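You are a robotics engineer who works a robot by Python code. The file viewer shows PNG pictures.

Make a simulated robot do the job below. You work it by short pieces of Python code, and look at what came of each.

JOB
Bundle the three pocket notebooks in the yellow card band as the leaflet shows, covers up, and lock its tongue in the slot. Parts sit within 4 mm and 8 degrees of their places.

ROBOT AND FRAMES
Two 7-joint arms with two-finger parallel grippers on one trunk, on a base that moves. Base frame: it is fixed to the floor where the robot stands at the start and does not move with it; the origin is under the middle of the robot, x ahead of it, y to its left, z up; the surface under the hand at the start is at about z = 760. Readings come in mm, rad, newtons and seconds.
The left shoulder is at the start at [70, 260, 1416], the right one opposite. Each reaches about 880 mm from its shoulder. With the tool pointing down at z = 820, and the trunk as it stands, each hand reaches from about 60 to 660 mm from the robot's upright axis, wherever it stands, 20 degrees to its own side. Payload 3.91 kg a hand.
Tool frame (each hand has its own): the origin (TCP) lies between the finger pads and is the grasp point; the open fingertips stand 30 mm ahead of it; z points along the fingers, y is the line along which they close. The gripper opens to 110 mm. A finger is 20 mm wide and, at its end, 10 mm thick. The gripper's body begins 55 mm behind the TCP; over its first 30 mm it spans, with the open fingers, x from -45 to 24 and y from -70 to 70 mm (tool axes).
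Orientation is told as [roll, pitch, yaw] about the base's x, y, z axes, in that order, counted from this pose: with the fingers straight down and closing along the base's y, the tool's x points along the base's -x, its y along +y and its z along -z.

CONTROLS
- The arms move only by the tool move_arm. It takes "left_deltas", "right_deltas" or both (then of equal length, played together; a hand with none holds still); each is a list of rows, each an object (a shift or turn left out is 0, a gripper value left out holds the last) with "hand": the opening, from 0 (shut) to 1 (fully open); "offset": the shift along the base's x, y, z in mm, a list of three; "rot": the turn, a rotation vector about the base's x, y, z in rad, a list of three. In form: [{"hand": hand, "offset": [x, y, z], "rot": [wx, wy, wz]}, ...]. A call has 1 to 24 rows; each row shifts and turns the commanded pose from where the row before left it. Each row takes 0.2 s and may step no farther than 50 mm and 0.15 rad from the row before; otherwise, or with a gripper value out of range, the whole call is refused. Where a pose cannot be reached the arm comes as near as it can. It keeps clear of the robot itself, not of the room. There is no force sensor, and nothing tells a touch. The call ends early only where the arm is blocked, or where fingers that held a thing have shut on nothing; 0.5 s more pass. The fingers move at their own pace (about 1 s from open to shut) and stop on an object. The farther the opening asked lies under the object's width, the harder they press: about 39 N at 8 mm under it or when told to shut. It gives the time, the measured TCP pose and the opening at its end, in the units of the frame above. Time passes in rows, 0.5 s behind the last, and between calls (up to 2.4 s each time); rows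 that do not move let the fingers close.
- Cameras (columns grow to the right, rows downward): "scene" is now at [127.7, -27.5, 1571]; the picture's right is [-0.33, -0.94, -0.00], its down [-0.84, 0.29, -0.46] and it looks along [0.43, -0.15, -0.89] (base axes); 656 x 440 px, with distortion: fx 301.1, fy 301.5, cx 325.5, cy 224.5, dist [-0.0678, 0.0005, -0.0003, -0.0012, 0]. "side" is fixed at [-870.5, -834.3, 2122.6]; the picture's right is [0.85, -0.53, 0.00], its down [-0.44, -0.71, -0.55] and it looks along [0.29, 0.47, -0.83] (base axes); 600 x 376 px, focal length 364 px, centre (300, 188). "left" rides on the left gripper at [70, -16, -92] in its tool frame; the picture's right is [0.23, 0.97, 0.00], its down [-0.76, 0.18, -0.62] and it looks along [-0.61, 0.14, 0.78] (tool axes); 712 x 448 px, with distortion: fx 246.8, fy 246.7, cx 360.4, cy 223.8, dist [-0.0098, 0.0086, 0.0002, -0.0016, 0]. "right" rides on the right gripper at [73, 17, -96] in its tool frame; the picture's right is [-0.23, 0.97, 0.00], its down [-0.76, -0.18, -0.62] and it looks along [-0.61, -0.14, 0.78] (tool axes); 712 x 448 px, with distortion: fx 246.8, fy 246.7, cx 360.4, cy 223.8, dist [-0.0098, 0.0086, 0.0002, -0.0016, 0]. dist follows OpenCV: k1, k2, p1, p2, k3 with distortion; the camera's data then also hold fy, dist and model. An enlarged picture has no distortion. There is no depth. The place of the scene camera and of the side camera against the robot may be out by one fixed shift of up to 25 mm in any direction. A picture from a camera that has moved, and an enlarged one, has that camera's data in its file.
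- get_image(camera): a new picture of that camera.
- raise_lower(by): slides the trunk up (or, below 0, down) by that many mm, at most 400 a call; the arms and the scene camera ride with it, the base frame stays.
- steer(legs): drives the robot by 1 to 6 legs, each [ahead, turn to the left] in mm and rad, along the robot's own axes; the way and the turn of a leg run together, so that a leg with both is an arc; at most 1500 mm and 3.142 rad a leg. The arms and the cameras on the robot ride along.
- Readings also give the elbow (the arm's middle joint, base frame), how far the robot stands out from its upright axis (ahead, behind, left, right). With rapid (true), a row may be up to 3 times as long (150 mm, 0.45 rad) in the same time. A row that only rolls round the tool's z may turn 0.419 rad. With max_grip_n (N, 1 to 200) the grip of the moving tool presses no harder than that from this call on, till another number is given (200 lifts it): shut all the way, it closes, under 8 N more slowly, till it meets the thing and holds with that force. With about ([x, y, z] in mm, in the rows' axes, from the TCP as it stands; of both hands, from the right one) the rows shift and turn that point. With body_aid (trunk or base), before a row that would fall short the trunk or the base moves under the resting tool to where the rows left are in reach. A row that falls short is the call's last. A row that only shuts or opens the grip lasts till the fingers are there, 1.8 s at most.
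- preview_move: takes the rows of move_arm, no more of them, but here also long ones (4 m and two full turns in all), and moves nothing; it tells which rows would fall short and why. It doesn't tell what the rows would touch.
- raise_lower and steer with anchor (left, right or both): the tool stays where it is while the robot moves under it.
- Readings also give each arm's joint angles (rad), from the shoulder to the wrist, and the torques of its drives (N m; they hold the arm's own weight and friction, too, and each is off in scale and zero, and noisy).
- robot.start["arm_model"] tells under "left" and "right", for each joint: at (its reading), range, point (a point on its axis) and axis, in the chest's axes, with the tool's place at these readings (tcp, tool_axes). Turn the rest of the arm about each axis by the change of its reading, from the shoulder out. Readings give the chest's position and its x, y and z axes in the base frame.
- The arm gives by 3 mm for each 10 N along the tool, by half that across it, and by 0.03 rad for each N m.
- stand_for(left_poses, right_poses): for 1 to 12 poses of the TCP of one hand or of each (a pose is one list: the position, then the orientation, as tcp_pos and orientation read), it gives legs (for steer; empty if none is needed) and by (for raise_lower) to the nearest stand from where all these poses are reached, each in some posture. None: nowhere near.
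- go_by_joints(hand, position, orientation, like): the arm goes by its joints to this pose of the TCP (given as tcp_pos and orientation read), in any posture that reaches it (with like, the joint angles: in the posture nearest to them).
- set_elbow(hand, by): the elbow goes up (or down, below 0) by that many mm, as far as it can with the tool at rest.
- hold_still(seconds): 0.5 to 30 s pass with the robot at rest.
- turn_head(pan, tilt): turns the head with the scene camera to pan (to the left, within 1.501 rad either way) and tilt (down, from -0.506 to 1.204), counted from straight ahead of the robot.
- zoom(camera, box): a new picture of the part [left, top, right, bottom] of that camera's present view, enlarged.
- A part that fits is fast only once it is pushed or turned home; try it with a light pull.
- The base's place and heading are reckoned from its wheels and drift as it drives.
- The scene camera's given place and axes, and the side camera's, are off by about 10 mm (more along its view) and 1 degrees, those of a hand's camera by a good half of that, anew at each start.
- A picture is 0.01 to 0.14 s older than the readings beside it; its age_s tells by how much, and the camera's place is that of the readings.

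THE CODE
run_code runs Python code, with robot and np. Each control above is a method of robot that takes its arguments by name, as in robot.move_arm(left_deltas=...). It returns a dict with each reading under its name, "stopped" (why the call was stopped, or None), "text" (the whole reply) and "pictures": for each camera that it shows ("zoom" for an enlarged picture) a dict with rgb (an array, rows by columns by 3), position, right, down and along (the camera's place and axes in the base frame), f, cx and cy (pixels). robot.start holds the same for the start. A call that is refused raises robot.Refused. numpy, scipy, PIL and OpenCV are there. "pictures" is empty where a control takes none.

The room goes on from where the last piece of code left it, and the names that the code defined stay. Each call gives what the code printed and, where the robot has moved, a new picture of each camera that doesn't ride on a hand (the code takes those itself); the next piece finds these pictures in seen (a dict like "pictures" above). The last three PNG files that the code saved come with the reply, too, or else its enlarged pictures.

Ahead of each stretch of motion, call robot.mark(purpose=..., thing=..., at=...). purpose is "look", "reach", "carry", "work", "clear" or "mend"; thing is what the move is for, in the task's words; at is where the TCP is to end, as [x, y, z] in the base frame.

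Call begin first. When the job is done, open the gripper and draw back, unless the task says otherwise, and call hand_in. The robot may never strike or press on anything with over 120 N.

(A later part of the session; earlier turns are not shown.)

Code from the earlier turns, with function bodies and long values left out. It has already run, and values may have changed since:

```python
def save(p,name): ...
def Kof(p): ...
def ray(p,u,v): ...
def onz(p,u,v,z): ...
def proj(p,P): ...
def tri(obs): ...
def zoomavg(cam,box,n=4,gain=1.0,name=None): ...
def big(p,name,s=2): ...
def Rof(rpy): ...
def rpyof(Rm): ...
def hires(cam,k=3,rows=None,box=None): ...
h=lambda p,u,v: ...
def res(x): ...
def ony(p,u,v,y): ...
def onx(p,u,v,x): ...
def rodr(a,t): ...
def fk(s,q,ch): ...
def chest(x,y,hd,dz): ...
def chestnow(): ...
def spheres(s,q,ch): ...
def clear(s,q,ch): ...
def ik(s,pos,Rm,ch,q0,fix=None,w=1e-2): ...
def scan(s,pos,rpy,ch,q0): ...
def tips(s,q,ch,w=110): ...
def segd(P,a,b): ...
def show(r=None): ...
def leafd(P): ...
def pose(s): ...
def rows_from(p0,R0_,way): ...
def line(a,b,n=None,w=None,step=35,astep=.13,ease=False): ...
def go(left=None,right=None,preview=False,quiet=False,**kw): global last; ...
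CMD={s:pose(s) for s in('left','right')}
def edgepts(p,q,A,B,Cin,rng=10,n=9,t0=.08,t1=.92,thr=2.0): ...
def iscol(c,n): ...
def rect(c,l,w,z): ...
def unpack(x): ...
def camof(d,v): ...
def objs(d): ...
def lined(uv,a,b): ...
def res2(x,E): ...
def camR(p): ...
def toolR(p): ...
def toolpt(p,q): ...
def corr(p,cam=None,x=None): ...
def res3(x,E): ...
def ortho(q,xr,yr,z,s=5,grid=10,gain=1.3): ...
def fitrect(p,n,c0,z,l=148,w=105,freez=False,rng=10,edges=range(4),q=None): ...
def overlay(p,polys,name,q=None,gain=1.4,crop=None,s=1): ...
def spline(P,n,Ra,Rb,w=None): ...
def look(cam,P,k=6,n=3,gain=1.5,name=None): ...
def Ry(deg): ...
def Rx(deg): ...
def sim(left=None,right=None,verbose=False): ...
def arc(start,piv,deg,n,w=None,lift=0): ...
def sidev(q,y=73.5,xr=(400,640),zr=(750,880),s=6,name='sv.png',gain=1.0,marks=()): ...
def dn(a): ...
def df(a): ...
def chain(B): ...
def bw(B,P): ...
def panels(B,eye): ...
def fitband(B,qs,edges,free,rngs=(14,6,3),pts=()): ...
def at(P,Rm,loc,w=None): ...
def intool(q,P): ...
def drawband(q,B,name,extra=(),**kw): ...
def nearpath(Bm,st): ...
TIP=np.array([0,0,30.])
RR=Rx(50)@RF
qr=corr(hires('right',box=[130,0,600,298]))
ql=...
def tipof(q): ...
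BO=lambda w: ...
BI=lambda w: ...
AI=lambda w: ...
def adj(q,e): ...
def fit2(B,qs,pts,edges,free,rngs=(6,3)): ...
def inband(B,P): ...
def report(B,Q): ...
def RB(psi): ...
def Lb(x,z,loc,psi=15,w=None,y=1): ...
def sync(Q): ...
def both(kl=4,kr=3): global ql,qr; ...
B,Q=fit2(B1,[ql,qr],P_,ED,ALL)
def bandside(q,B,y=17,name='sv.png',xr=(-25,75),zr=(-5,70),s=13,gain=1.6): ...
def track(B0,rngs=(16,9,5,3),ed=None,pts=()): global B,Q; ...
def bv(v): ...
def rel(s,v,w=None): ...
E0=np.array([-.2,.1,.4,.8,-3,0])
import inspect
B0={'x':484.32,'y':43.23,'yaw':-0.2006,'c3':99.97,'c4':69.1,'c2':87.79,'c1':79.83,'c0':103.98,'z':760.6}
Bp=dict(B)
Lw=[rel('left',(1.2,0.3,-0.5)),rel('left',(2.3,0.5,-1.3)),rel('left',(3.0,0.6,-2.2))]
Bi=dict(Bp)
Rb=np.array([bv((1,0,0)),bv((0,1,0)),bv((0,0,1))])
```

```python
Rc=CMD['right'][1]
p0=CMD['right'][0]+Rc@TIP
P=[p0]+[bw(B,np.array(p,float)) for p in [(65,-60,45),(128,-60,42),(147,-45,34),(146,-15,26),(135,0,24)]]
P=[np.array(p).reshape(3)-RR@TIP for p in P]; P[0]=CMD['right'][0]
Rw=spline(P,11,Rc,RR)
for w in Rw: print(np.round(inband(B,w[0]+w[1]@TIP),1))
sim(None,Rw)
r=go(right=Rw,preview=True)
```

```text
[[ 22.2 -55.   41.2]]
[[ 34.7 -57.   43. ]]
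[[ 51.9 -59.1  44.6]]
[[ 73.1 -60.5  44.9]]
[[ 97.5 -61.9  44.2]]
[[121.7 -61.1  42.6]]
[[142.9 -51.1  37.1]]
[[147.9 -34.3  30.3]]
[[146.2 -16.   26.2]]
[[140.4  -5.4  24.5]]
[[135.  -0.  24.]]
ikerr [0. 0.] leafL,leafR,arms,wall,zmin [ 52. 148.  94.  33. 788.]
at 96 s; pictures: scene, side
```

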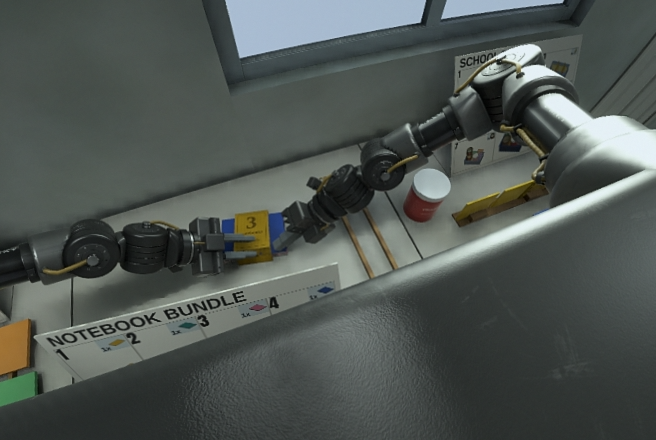

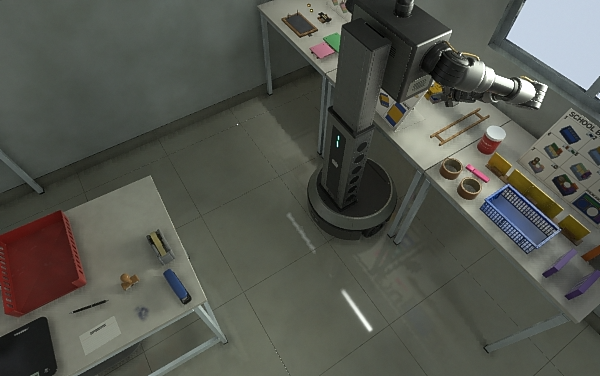

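```python
print(r if not isinstance(r,dict) else r.get('text'))
p=seen['scene']
import cv2
def ray(p,uv):
    K=np.array([[301.1,0,325.5],[0,301.5,224.5],[0,0,1]])
    n=cv2.undistortPoints(np.array([[uv]],float),K,np.array([-0.0678,0.0005,-0.0003,-0.0012,0]))[0,0]
    return np.array(p['position']),np.array(p['right'])*n[0]+np.array(p['down'])*n[1]+np.array(p['along'])
o,d=ray(p,(452,175)); a=o+d*(760-o[2])/d[2]; print(a)
o,d=ray(p,(455,52)); 
for z in (950,1000,1027,1050): print(o+d*(z-o[2])/d[2])
for uv in [(231,90),(545,12)]:
    o,d=ray(p,uv); print('sill',o+d*(759-o[0])/d[0])
sim(None,Rw,verbose=True)
```

```text
every row is in reach
[ 557.468 -496.5    760.   ]
[ 805.625 -579.237  950.   ]
[ 741.956 -518.117 1000.   ]
[ 707.575 -485.112 1027.   ]
[ 678.287 -456.997 1050.   ]
sill [ 759.       4.292 1013.43 ]
sill [ 759.    -774.445 1056.952]
0 [  0.   0.  52. 148. 115. 162. 805.] [ 1.09  0.58 -1.88  1.8  -0.27 -0.04  0.61] [ 1.22  0.58 -2.12  1.81 -0.12  0.   -0.59] (np.int64(24), np.int64(22))
1 [  0.   0.  52. 159. 117. 151. 807.] [ 1.09  0.58 -1.88  1.8  -0.27 -0.04  0.61] [ 1.23  0.58 -2.12  1.78 -0.13  0.04 -0.59] (np.int64(24), np.int64(22))
2 [  0.   0.  52. 174. 121. 134. 809.] [ 1.09  0.58 -1.88  1.8  -0.27 -0.04  0.61] [ 1.25  0.58 -2.11  1.73 -0.14  0.09 -0.58] (np.int64(24), np.int64(22))
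3 [  0.   0.  52. 193. 125. 114. 809.] [ 1.09  0.58 -1.88  1.8  -0.27 -0.04  0.61] [ 1.26  0.57 -2.11  1.67 -0.15  0.15 -0.58] (np.int64(24), np.int64(22))
4 [  0.   0.  52. 215. 133.  90. 808.] [ 1.09  0.58 -1.88  1.8  -0.27 -0.04  0.61] [ 1.27  0.55 -2.1   1.59 -0.16  0.23 -0.57] (np.int64(24), np.int64(22))
5 [  0.   0.  52. 236. 141.  66. 807.] [ 1.09  0.58 -1.88  1.8  -0.27 -0.04  0.61] [ 1.28  0.53 -2.1   1.5  -0.16  0.3  -0.57] (np.int64(24), np.int64(22))
6 [  0.   0.  52. 229. 141.  44. 801.] [ 1.09  0.58 -1.88  1.8  -0.27 -0.04  0.61] [ 1.27  0.48 -2.09  1.39 -0.17  0.37 -0.56] (np.int64(24), np.int64(22))
7 [  0.   0.  52. 219. 130.  35. 794.] [ 1.09  0.58 -1.88  1.8  -0.27 -0.04  0.61] [ 1.25  0.43 -2.07  1.32 -0.18  0.38 -0.56] (np.int64(24), np.int64(22))
8 [  0.   0.  52. 211. 114.  33. 790.] [ 1.09  0.58 -1.88  1.8  -0.27 -0.04  0.61] [ 1.23  0.39 -2.04  1.29 -0.2   0.37 -0.56] (np.int64(24), np.int64(22))
9 [  0.   0.  52. 208. 102.  37. 788.] [ 1.09  0.58 -1.88  1.8  -0.27 -0.04  0.61] [ 1.22  0.37 -2.03  1.29 -0.21  0.35 -0.56] (np.int64(24), np.int64(22))
10 [  0.   0.  52. 206.  94.  41. 788.] [ 1.09  0.58 -1.88  1.8  -0.27 -0.04  0.61] [ 1.21  0.37 -2.02  1.31 -0.2   0.33 -0.56] (np.int64(24), np.int64(22))
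ikerr [0. 0.] leafL,leafR,arms,wall,zmin [ 52. 148.  94.  33. 788.]
at 96 s; pictures: none, as the robot has not moved
```

```python
from PIL import Image
a=robot.zoom(camera='scene',box=[200,0,440,161]); Image.fromarray(a['pictures']['zoom']['rgb']).save('a.png')
a=robot.zoom(camera='side',box=[440,0,600,100]); Image.fromarray(a['pictures']['zoom']['rgb']).save('b.png')
```

```text
at 96 s; pictures: a.png, b.png
```

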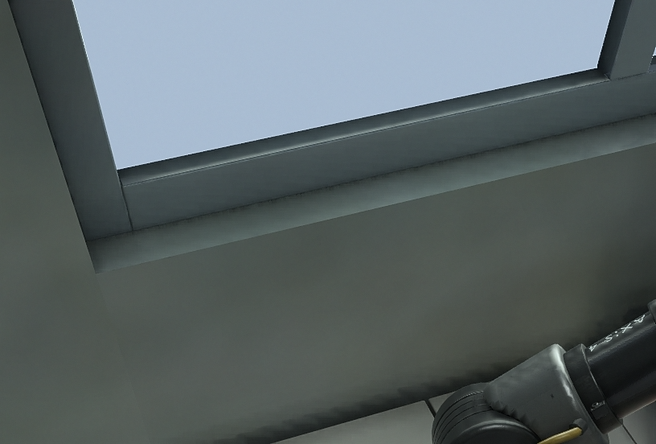

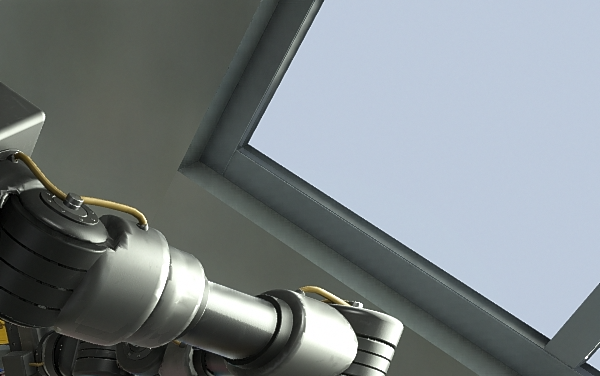

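```python
Bp=dict(B)
robot.mark(purpose='reach',thing='far wall of the yellow card band',at=[float(v) for v in Rw[-1][0]])
go(right=Rw)
both()
drawband(adj(ql,E0),Bp,'l.png')
drawband(qr,Bp,'r.png')
look('scene',[550,25,800],name='z3.png')
```

```text
right err [ 0.978 -1.075 -0.884] [-0.001 -0.003  0.004]
stopped: None t 98.4
left [500.7, 57.4, 828.3] [0.39, -0.833, -2.051] w 23.3 q [1.093, 0.581, -1.883, 1.799, -0.267, -0.044, 0.607] elb [439.3, 465.3, 1103.5] tq [17.64, -0.32, 8.31, 4.39, 1.33, 0.46, 0.17] clr 52
right [616.9, -8.1, 803.0] [-0.872, 0.002, -3.138] w 0.0 q [1.227, 0.367, -2.056, 1.306, -0.176, 0.333, -0.543] elb [486.4, -347.4, 1131.7] tq [22.7, 1.0, 6.76, 1.77, 1.62, 0.34, -0.1] clr 208
[79.0, 20.8, 0.001] [78.8, 22.4, 1266.4]
at 98 s; pictures: scene, side, l.png, r.png, z3.png
```

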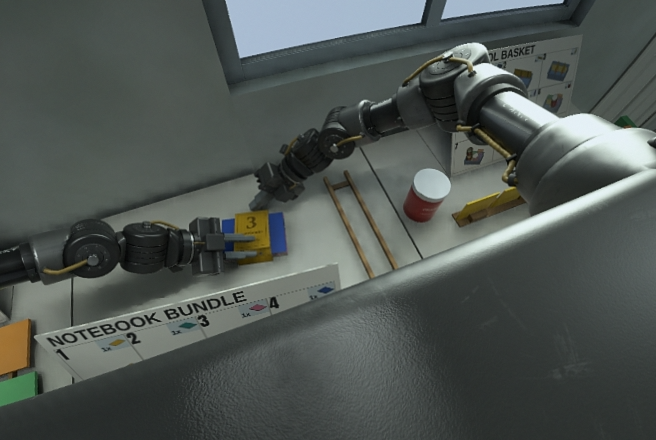

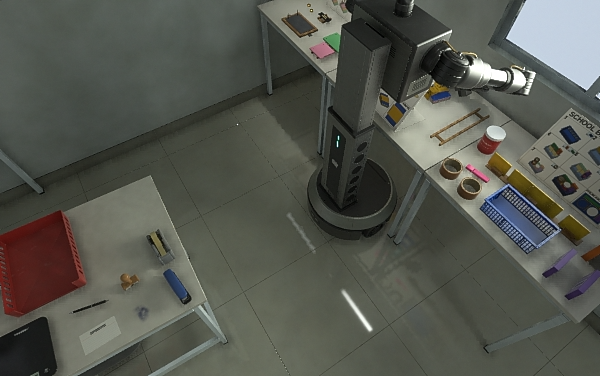

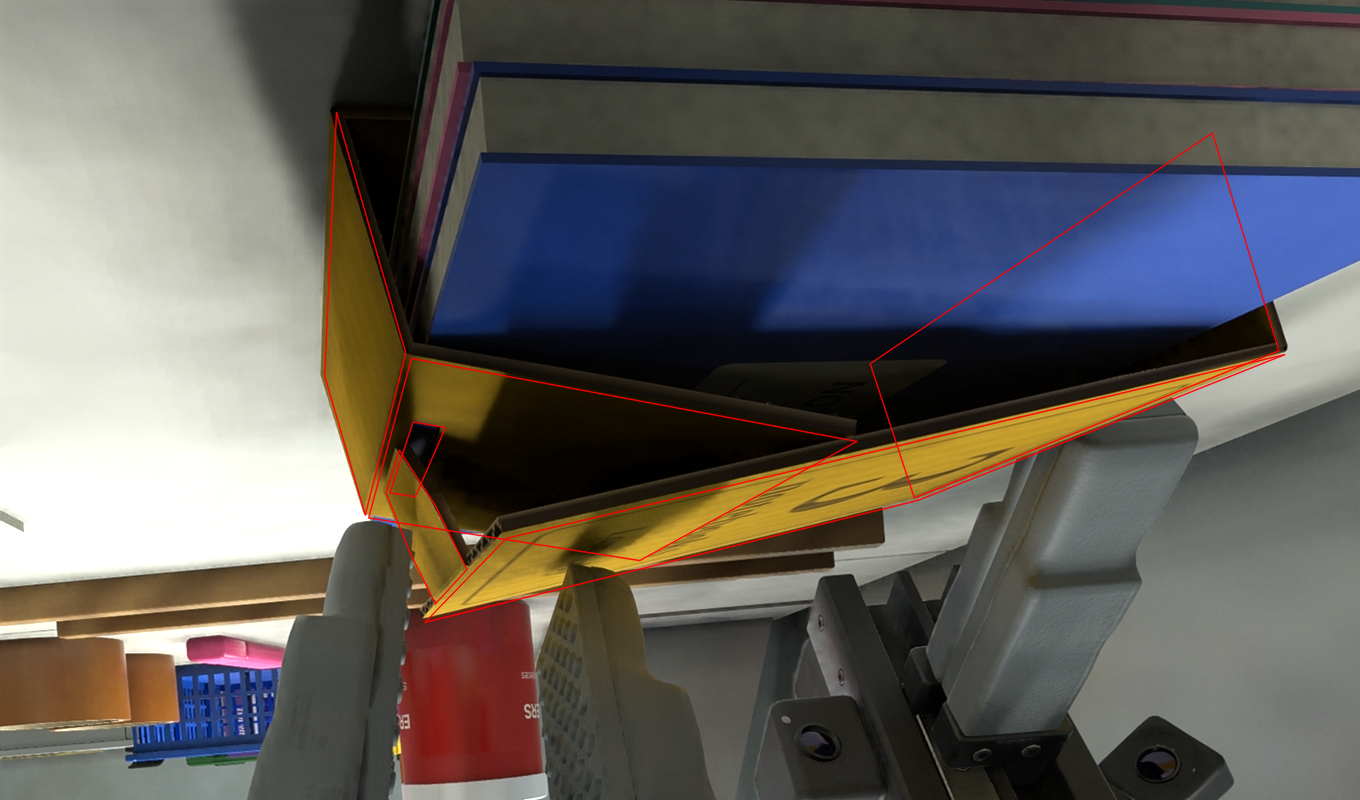

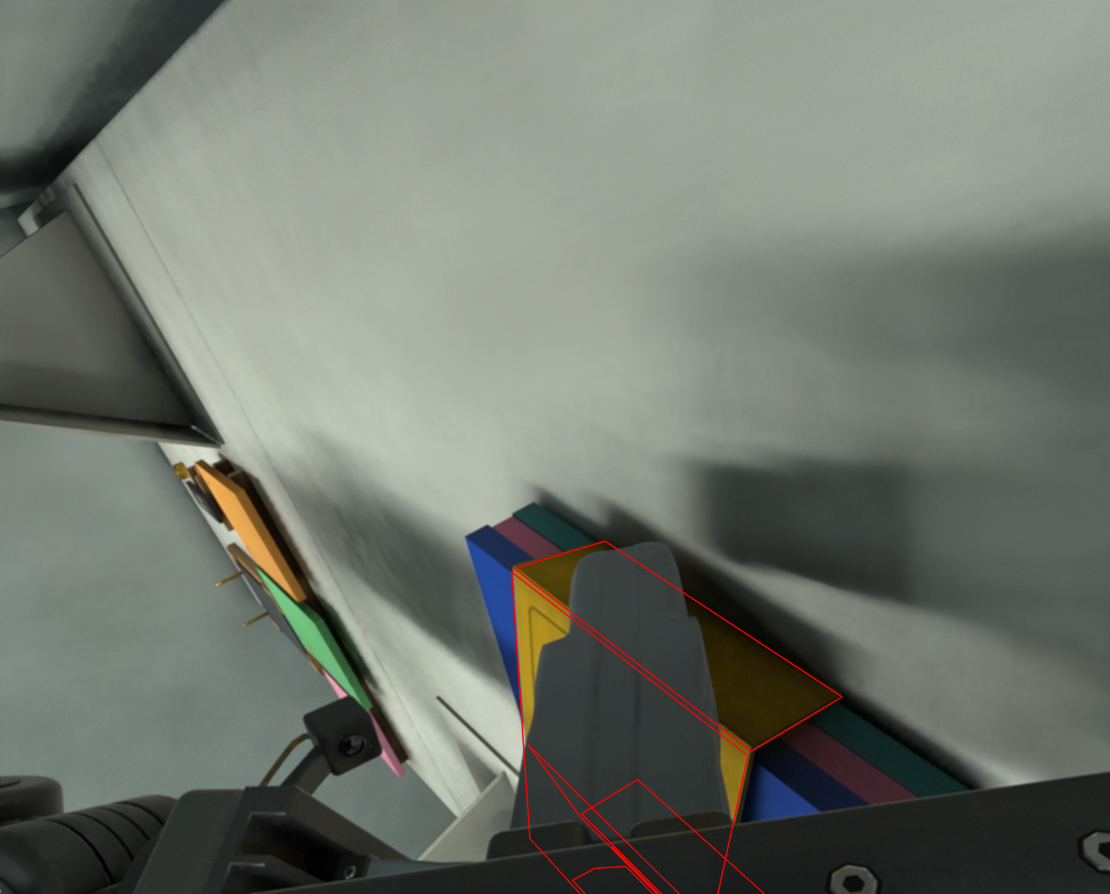

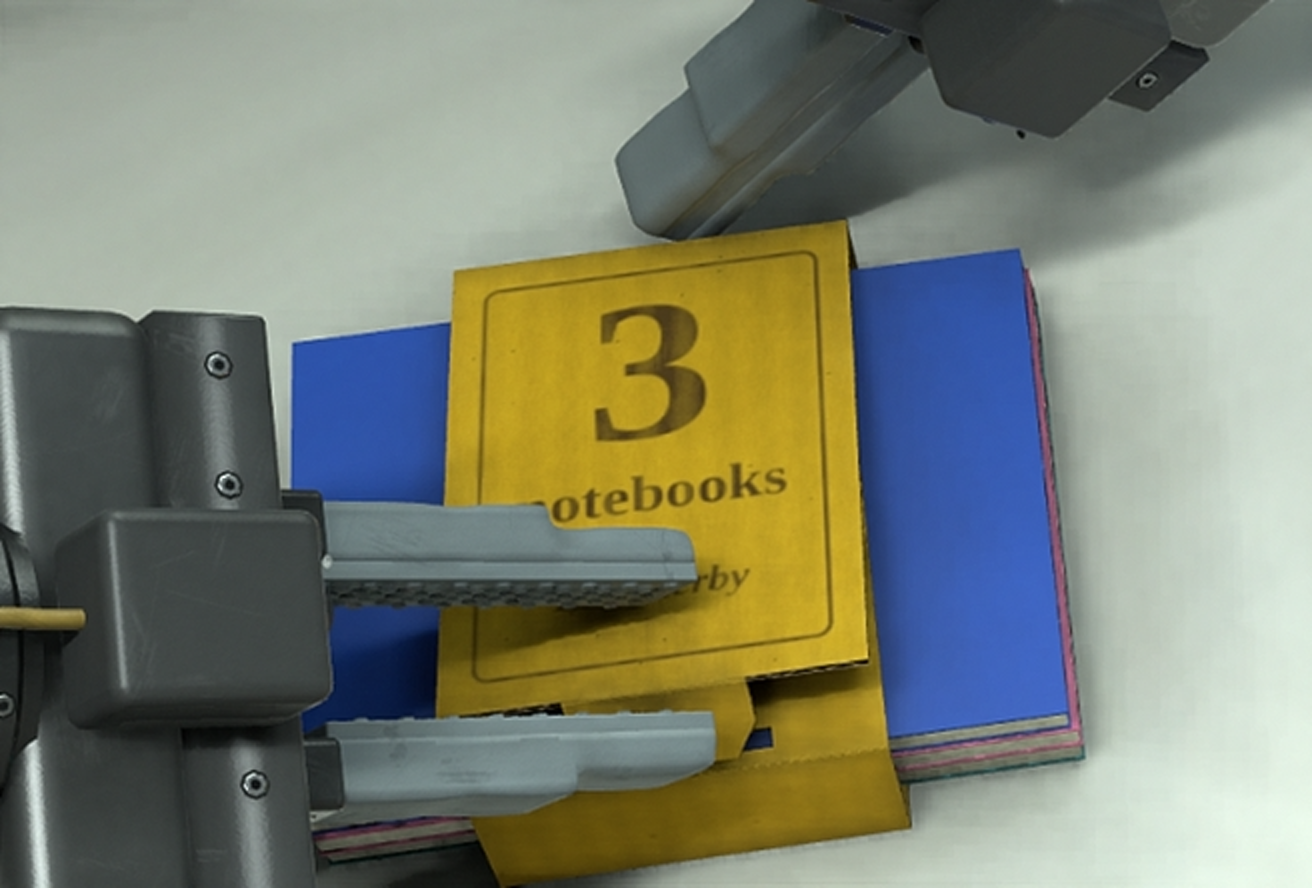

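```python
Lw=[rel('left',(0,0,0)),rel('left',(0,0,-0.1)),rel('left',(-0.2,0,-0.4)),rel('left',(-0.6,0,-0.8))]
Rw=[rel('right',(-1.8,0.3,0.2)),rel('right',(-3.5,0.6,0.4)),rel('right',(-4.8,0.8,0.6)),rel('right',(-5.8,0.8,0.7))]
robot.mark(purpose='work',thing='tongue of the yellow card band',at=[float(v) for v in Rw[-1][0]])
go(left=Lw,right=Rw)
both()
drawband(adj(ql,E0),Bp,'l.png')
bandside(adj(ql,E0),Bp,y=12,name='sv.png',xr=(-15,45),zr=(15,60),s=22,gain=2.2)
look('scene',[550,25,800],name='z3.png')
```

```text
left err [ 1.046  0.877 -0.769] [ 0.  0. -0.]
right err [ 1.497 -0.032 -0.884] [-0.001 -0.005  0.002]
stopped: None t 99.7
left [501.4, 58.0, 827.6] [0.39, -0.833, -2.051] w 23.4 q [1.091, 0.579, -1.883, 1.799, -0.265, -0.045, 0.606] elb [444.3, 462.2, 1103.1] tq [16.87, -0.53, 8.33, 4.64, 1.56, 0.3, 0.11] clr 51
right [611.9, -5.1, 803.7] [-0.872, 0.004, -3.14] w 0.0 q [1.225, 0.372, -2.054, 1.333, -0.176, 0.307, -0.541] elb [487.8, -350.0, 1129.1] tq [20.82, -0.33, 6.48, 2.51, 1.28, 0.72, -0.08] clr 208
[79.0, 20.8, 0.001] [78.8, 22.4, 1266.4]
at 100 s; pictures: scene, side, l.png, sv.png, z3.png
```

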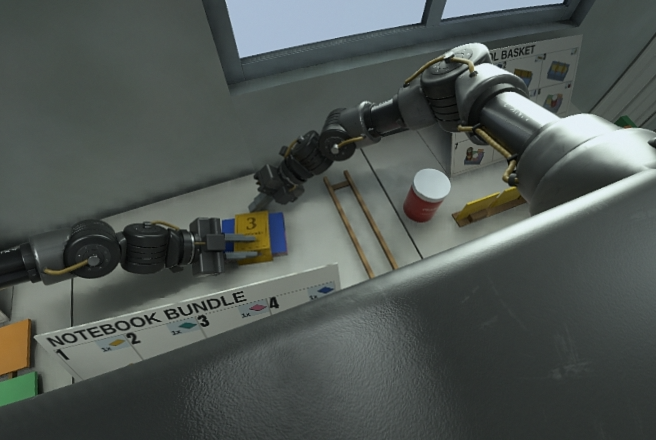

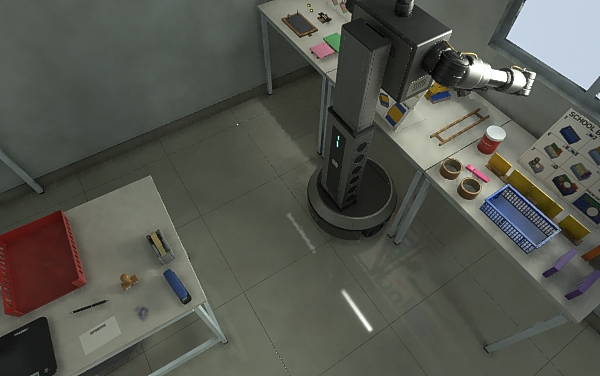

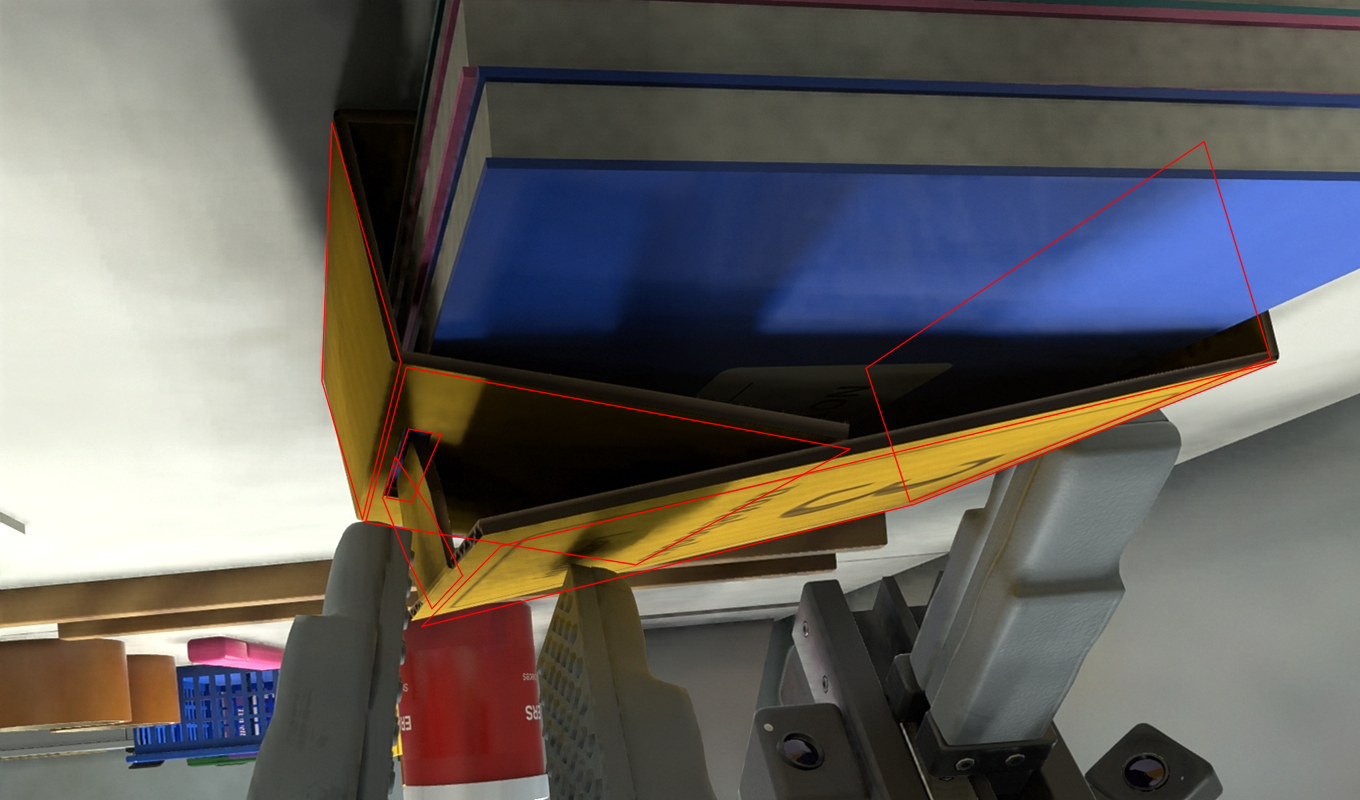

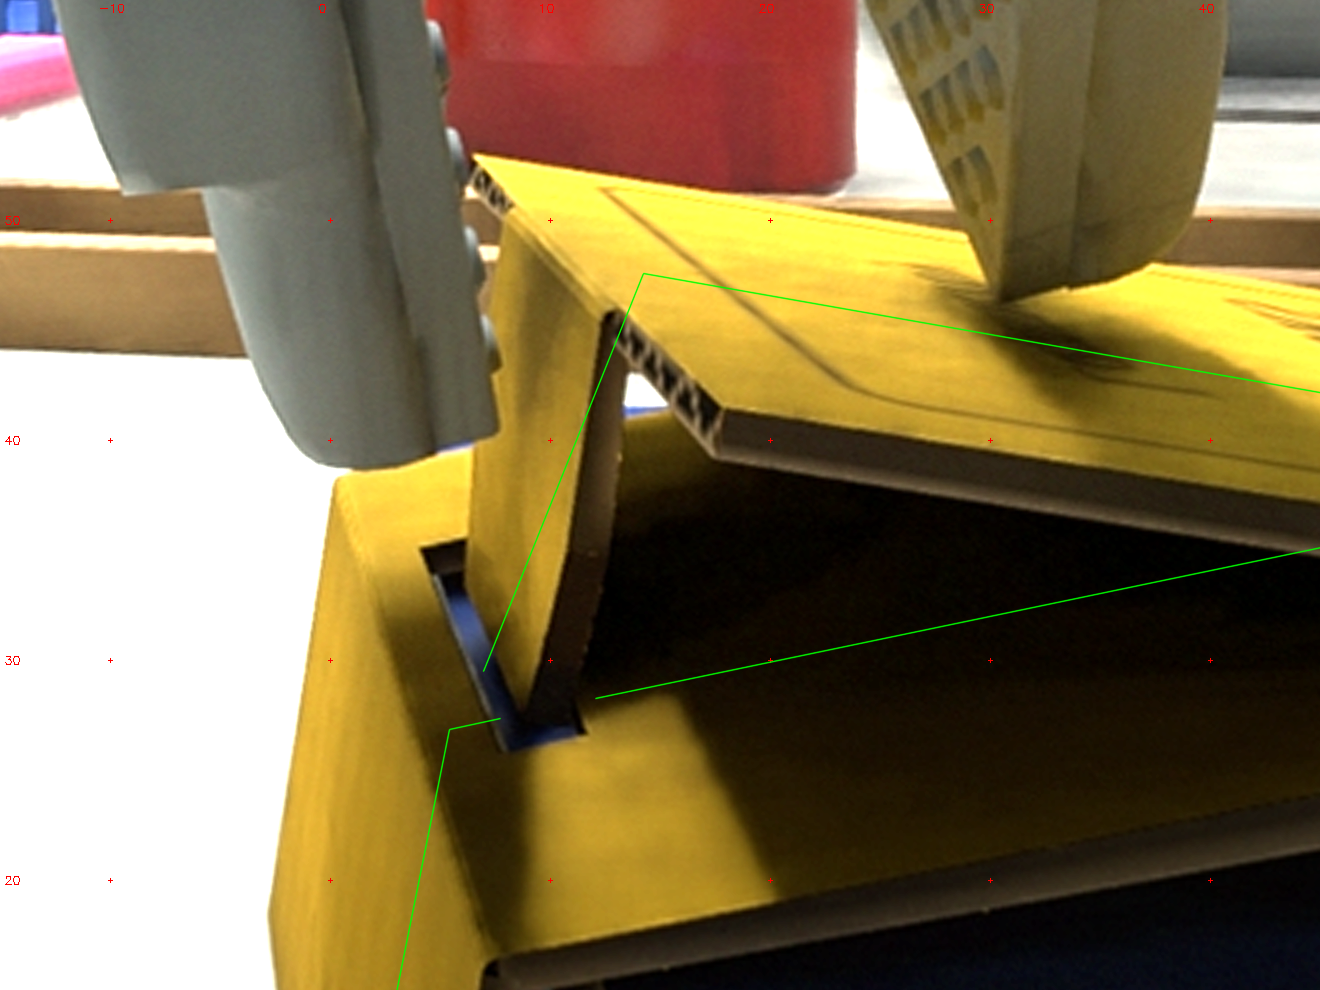

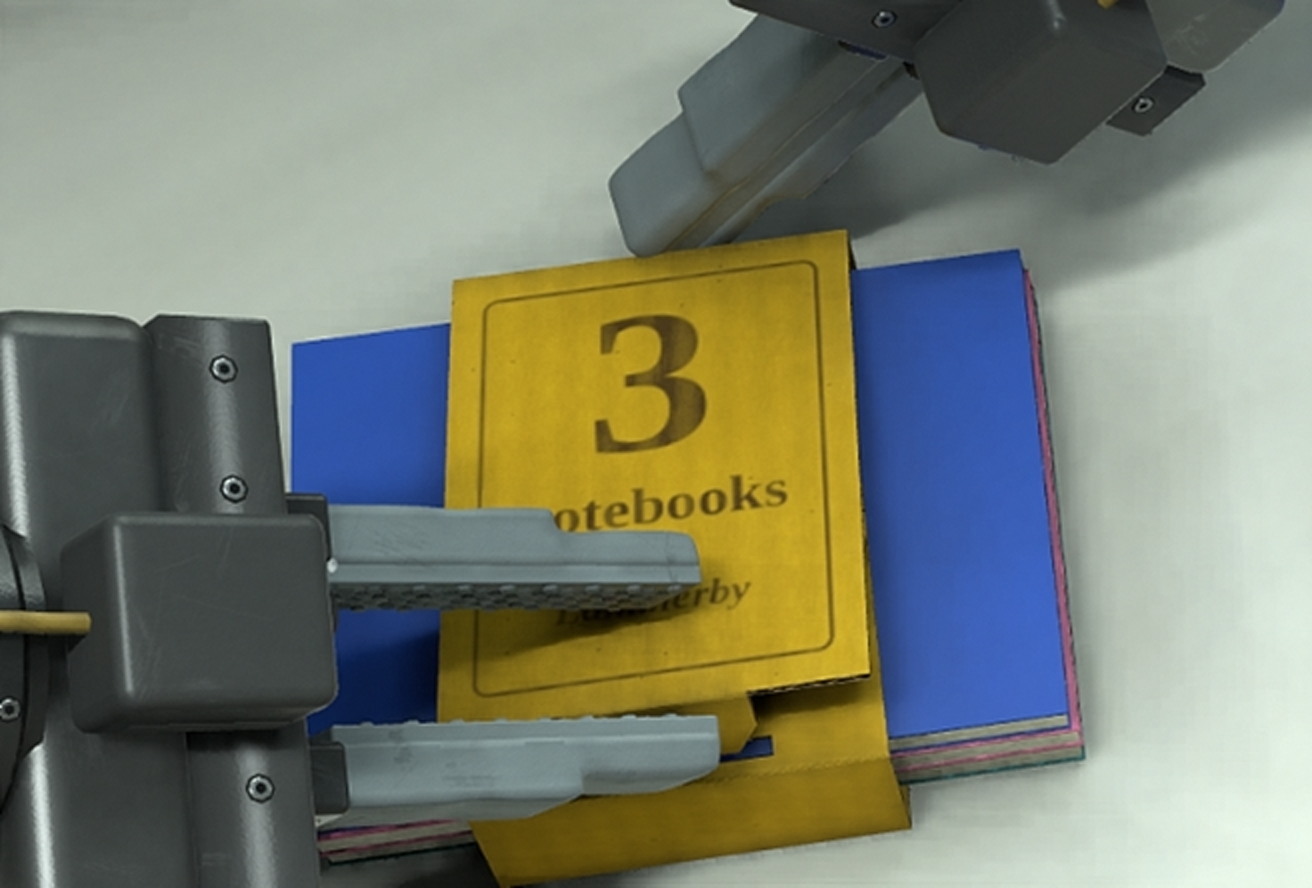

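```python
Bi=dict(Bp); Bi.update(c3=99,c4=70,c2=80,c1=90.5,c0=92)
track(Bi,rngs=(5,3),pts=[(0,'nwall',0,(334,113)),(0,'nwall',1,(394,358)),(0,'nwall',3,(324,376)),(0,'nwall',2,(356,515)),(0,'top',1,(485,533)),(0,'top',2,(410,621)),(0,'top',0,(1277,361)),(0,'tongue',0,(450,565)),(0,'tongue',2,(413,441)),(0,'flap',1,(849,436)),(0,'slot',0,(404,429))])
drawband(Q[0],B,'l.png')
drawband(Q[1],B,'r.png')
bandside(Q[0],B,y=12,name='sv.png',xr=(-15,45),zr=(15,60),s=22,gain=2.2)
```

```text
{'x': 484.184, 'y': 44.083, 'yaw': -0.204, 'c3': 98.671, 'c4': 70.564, 'c2': 78.994, 'c1': 91.815, 'c0': 90.811, 'z': 760.6}
cam adj [-0.1 -0.6  0.4 -0.1 -1.8 -0.5  0.1  0.6  0.  -0.3 -0.1  0. ] [(1, 'top', 0, 8), (1, 'top', 2, 3), (0, 'top', 0, 15), (0, 'top', 2, 15), (0, 'nwall', 0, 15), (0, 'nwall', 2, 15), (0, 'nwall', 3, 15), (0, 'tongue', 0, 15), (0, 'tongue', 1, 15), (0, 'flap', 0, 15)]
pt res [-2  0 -3  0 -2  1  0  3 -2  2  1 -1 -1  1 -3  1 -3 -6  0  3 -3 -3]
{'e': [58.0, 37.3], 'c4': [4.1, 27.1], 'c3': [0.0, 0.0], 'c2': [114.0, 0.0], 'c1': [119.7, 29.2], 'c0': [12.0, 46.6], 't': [9.1, 27.3], 's0': [6.5, 27.5], 's1': [10.8, 28.4]}
L: BO [ 1.5 -0.1 37. ] BI [ 9.9 -0.3 38.6] AI [32.5  0.1 44.6] R tip [130.4   0.8  23.9]
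at 100 s; pictures: l.png, r.png, sv.png
```

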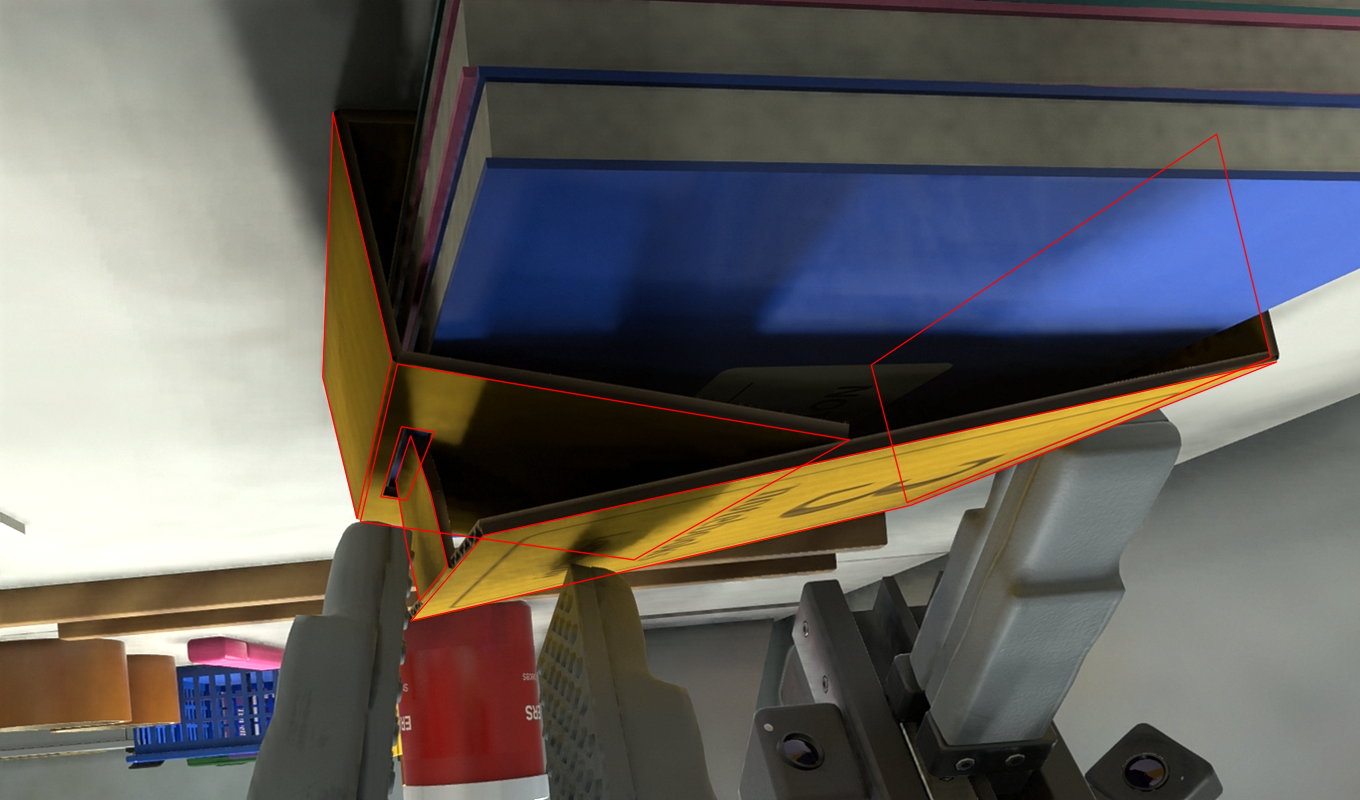

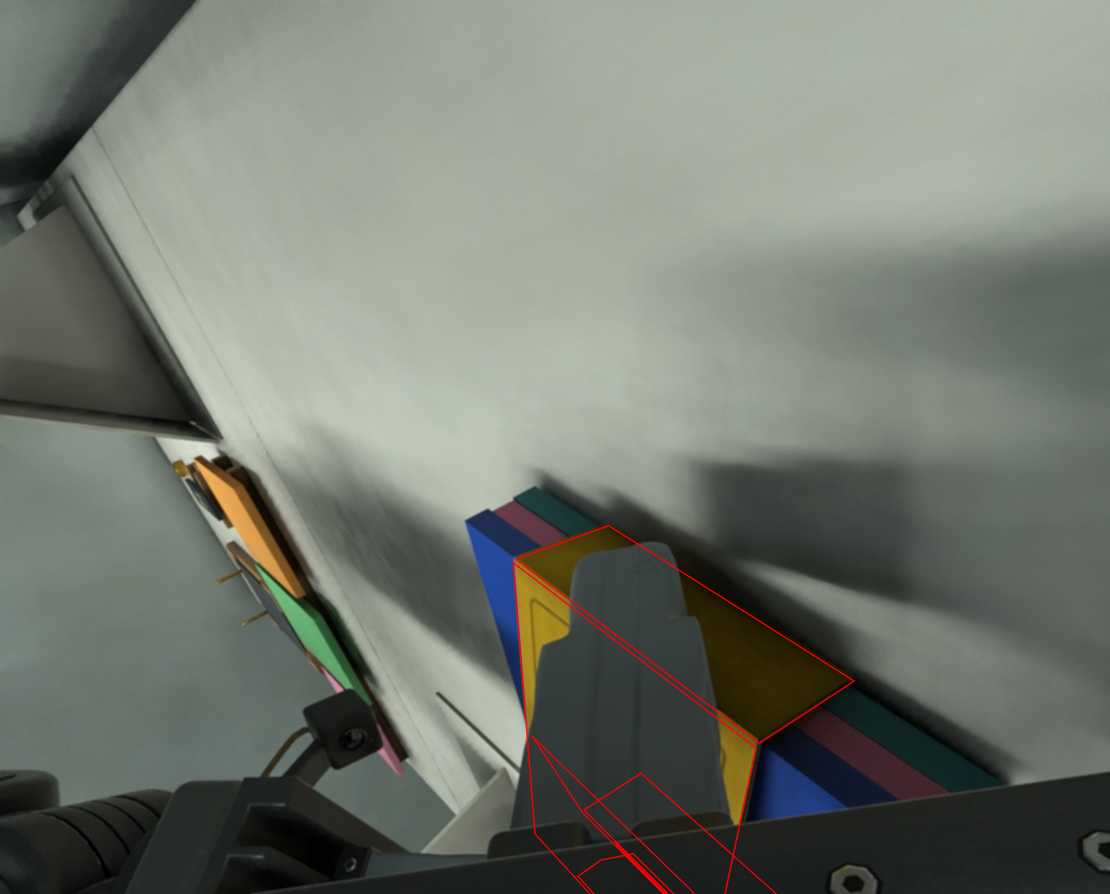

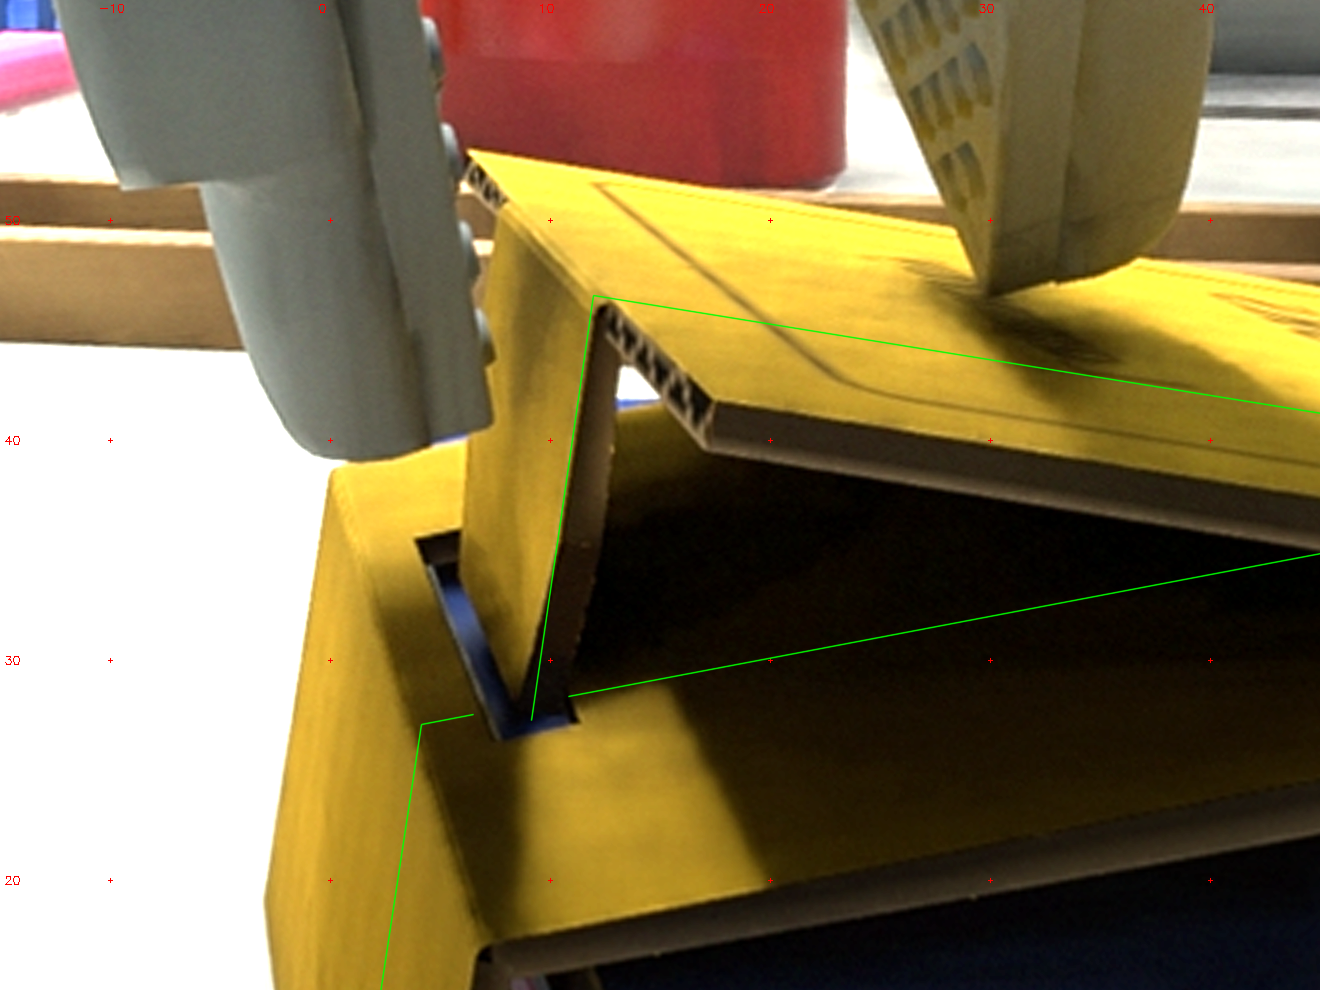

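```python
sync(Q); Bp=dict(B)
Lw=[rel('left',v) for v in [(-1.2,0,-0.6),(-3.0,0,-1.1),(-4.4,0,-1.4),(-4.6,0,-2.4),(-4.7,0,-4),(-4.8,0,-5.5)]]
Rw=[rel('right',v) for v in [(-1.1,0,0),(-2.8,0,0.1),(-4.0,0,0.2),(-4.1,0,0.3),(-4.1,0,0.3),(-4.1,0,0.3)]]
robot.mark(purpose='work',thing='tongue of the yellow card band',at=[float(v) for v in Lw[-1][0]])
go(left=Lw,right=Rw)
both()
drawband(adj(ql,E0),Bp,'l.png')
bandside(adj(ql,E0),Bp,y=12,name='sv.png',xr=(-15,45),zr=(10,55),s=22,gain=2.2)
look('scene',[550,25,800],name='z3.png')
```

```text
left err [-0.898  0.748  0.886] [ 0.001  0.001 -0.   ]
right err [ 0.316 -1.441  0.159] [-0.001 -0.     0.002]
stopped: None t 101.2
left [495.7, 59.1, 823.4] [0.39, -0.833, -2.052] w 23.4 q [1.077, 0.583, -1.887, 1.799, -0.258, -0.049, 0.59] elb [436.1, 467.6, 1098.4] tq [16.8, 0.69, 7.96, 4.15, 1.57, 0.28, 0.1] clr 47
right [608.3, -5.1, 804.2] [-0.872, 0.004, -3.138] w 0.0 q [1.225, 0.375, -2.053, 1.351, -0.176, 0.295, -0.541] elb [484.8, -351.0, 1126.1] tq [20.98, 0.0, 6.37, 2.69, 1.35, 0.58, -0.09] clr 209
[79.0, 20.8, 0.001] [78.8, 22.3, 1266.4]
at 101 s; pictures: scene, side, l.png, sv.png, z3.png
```

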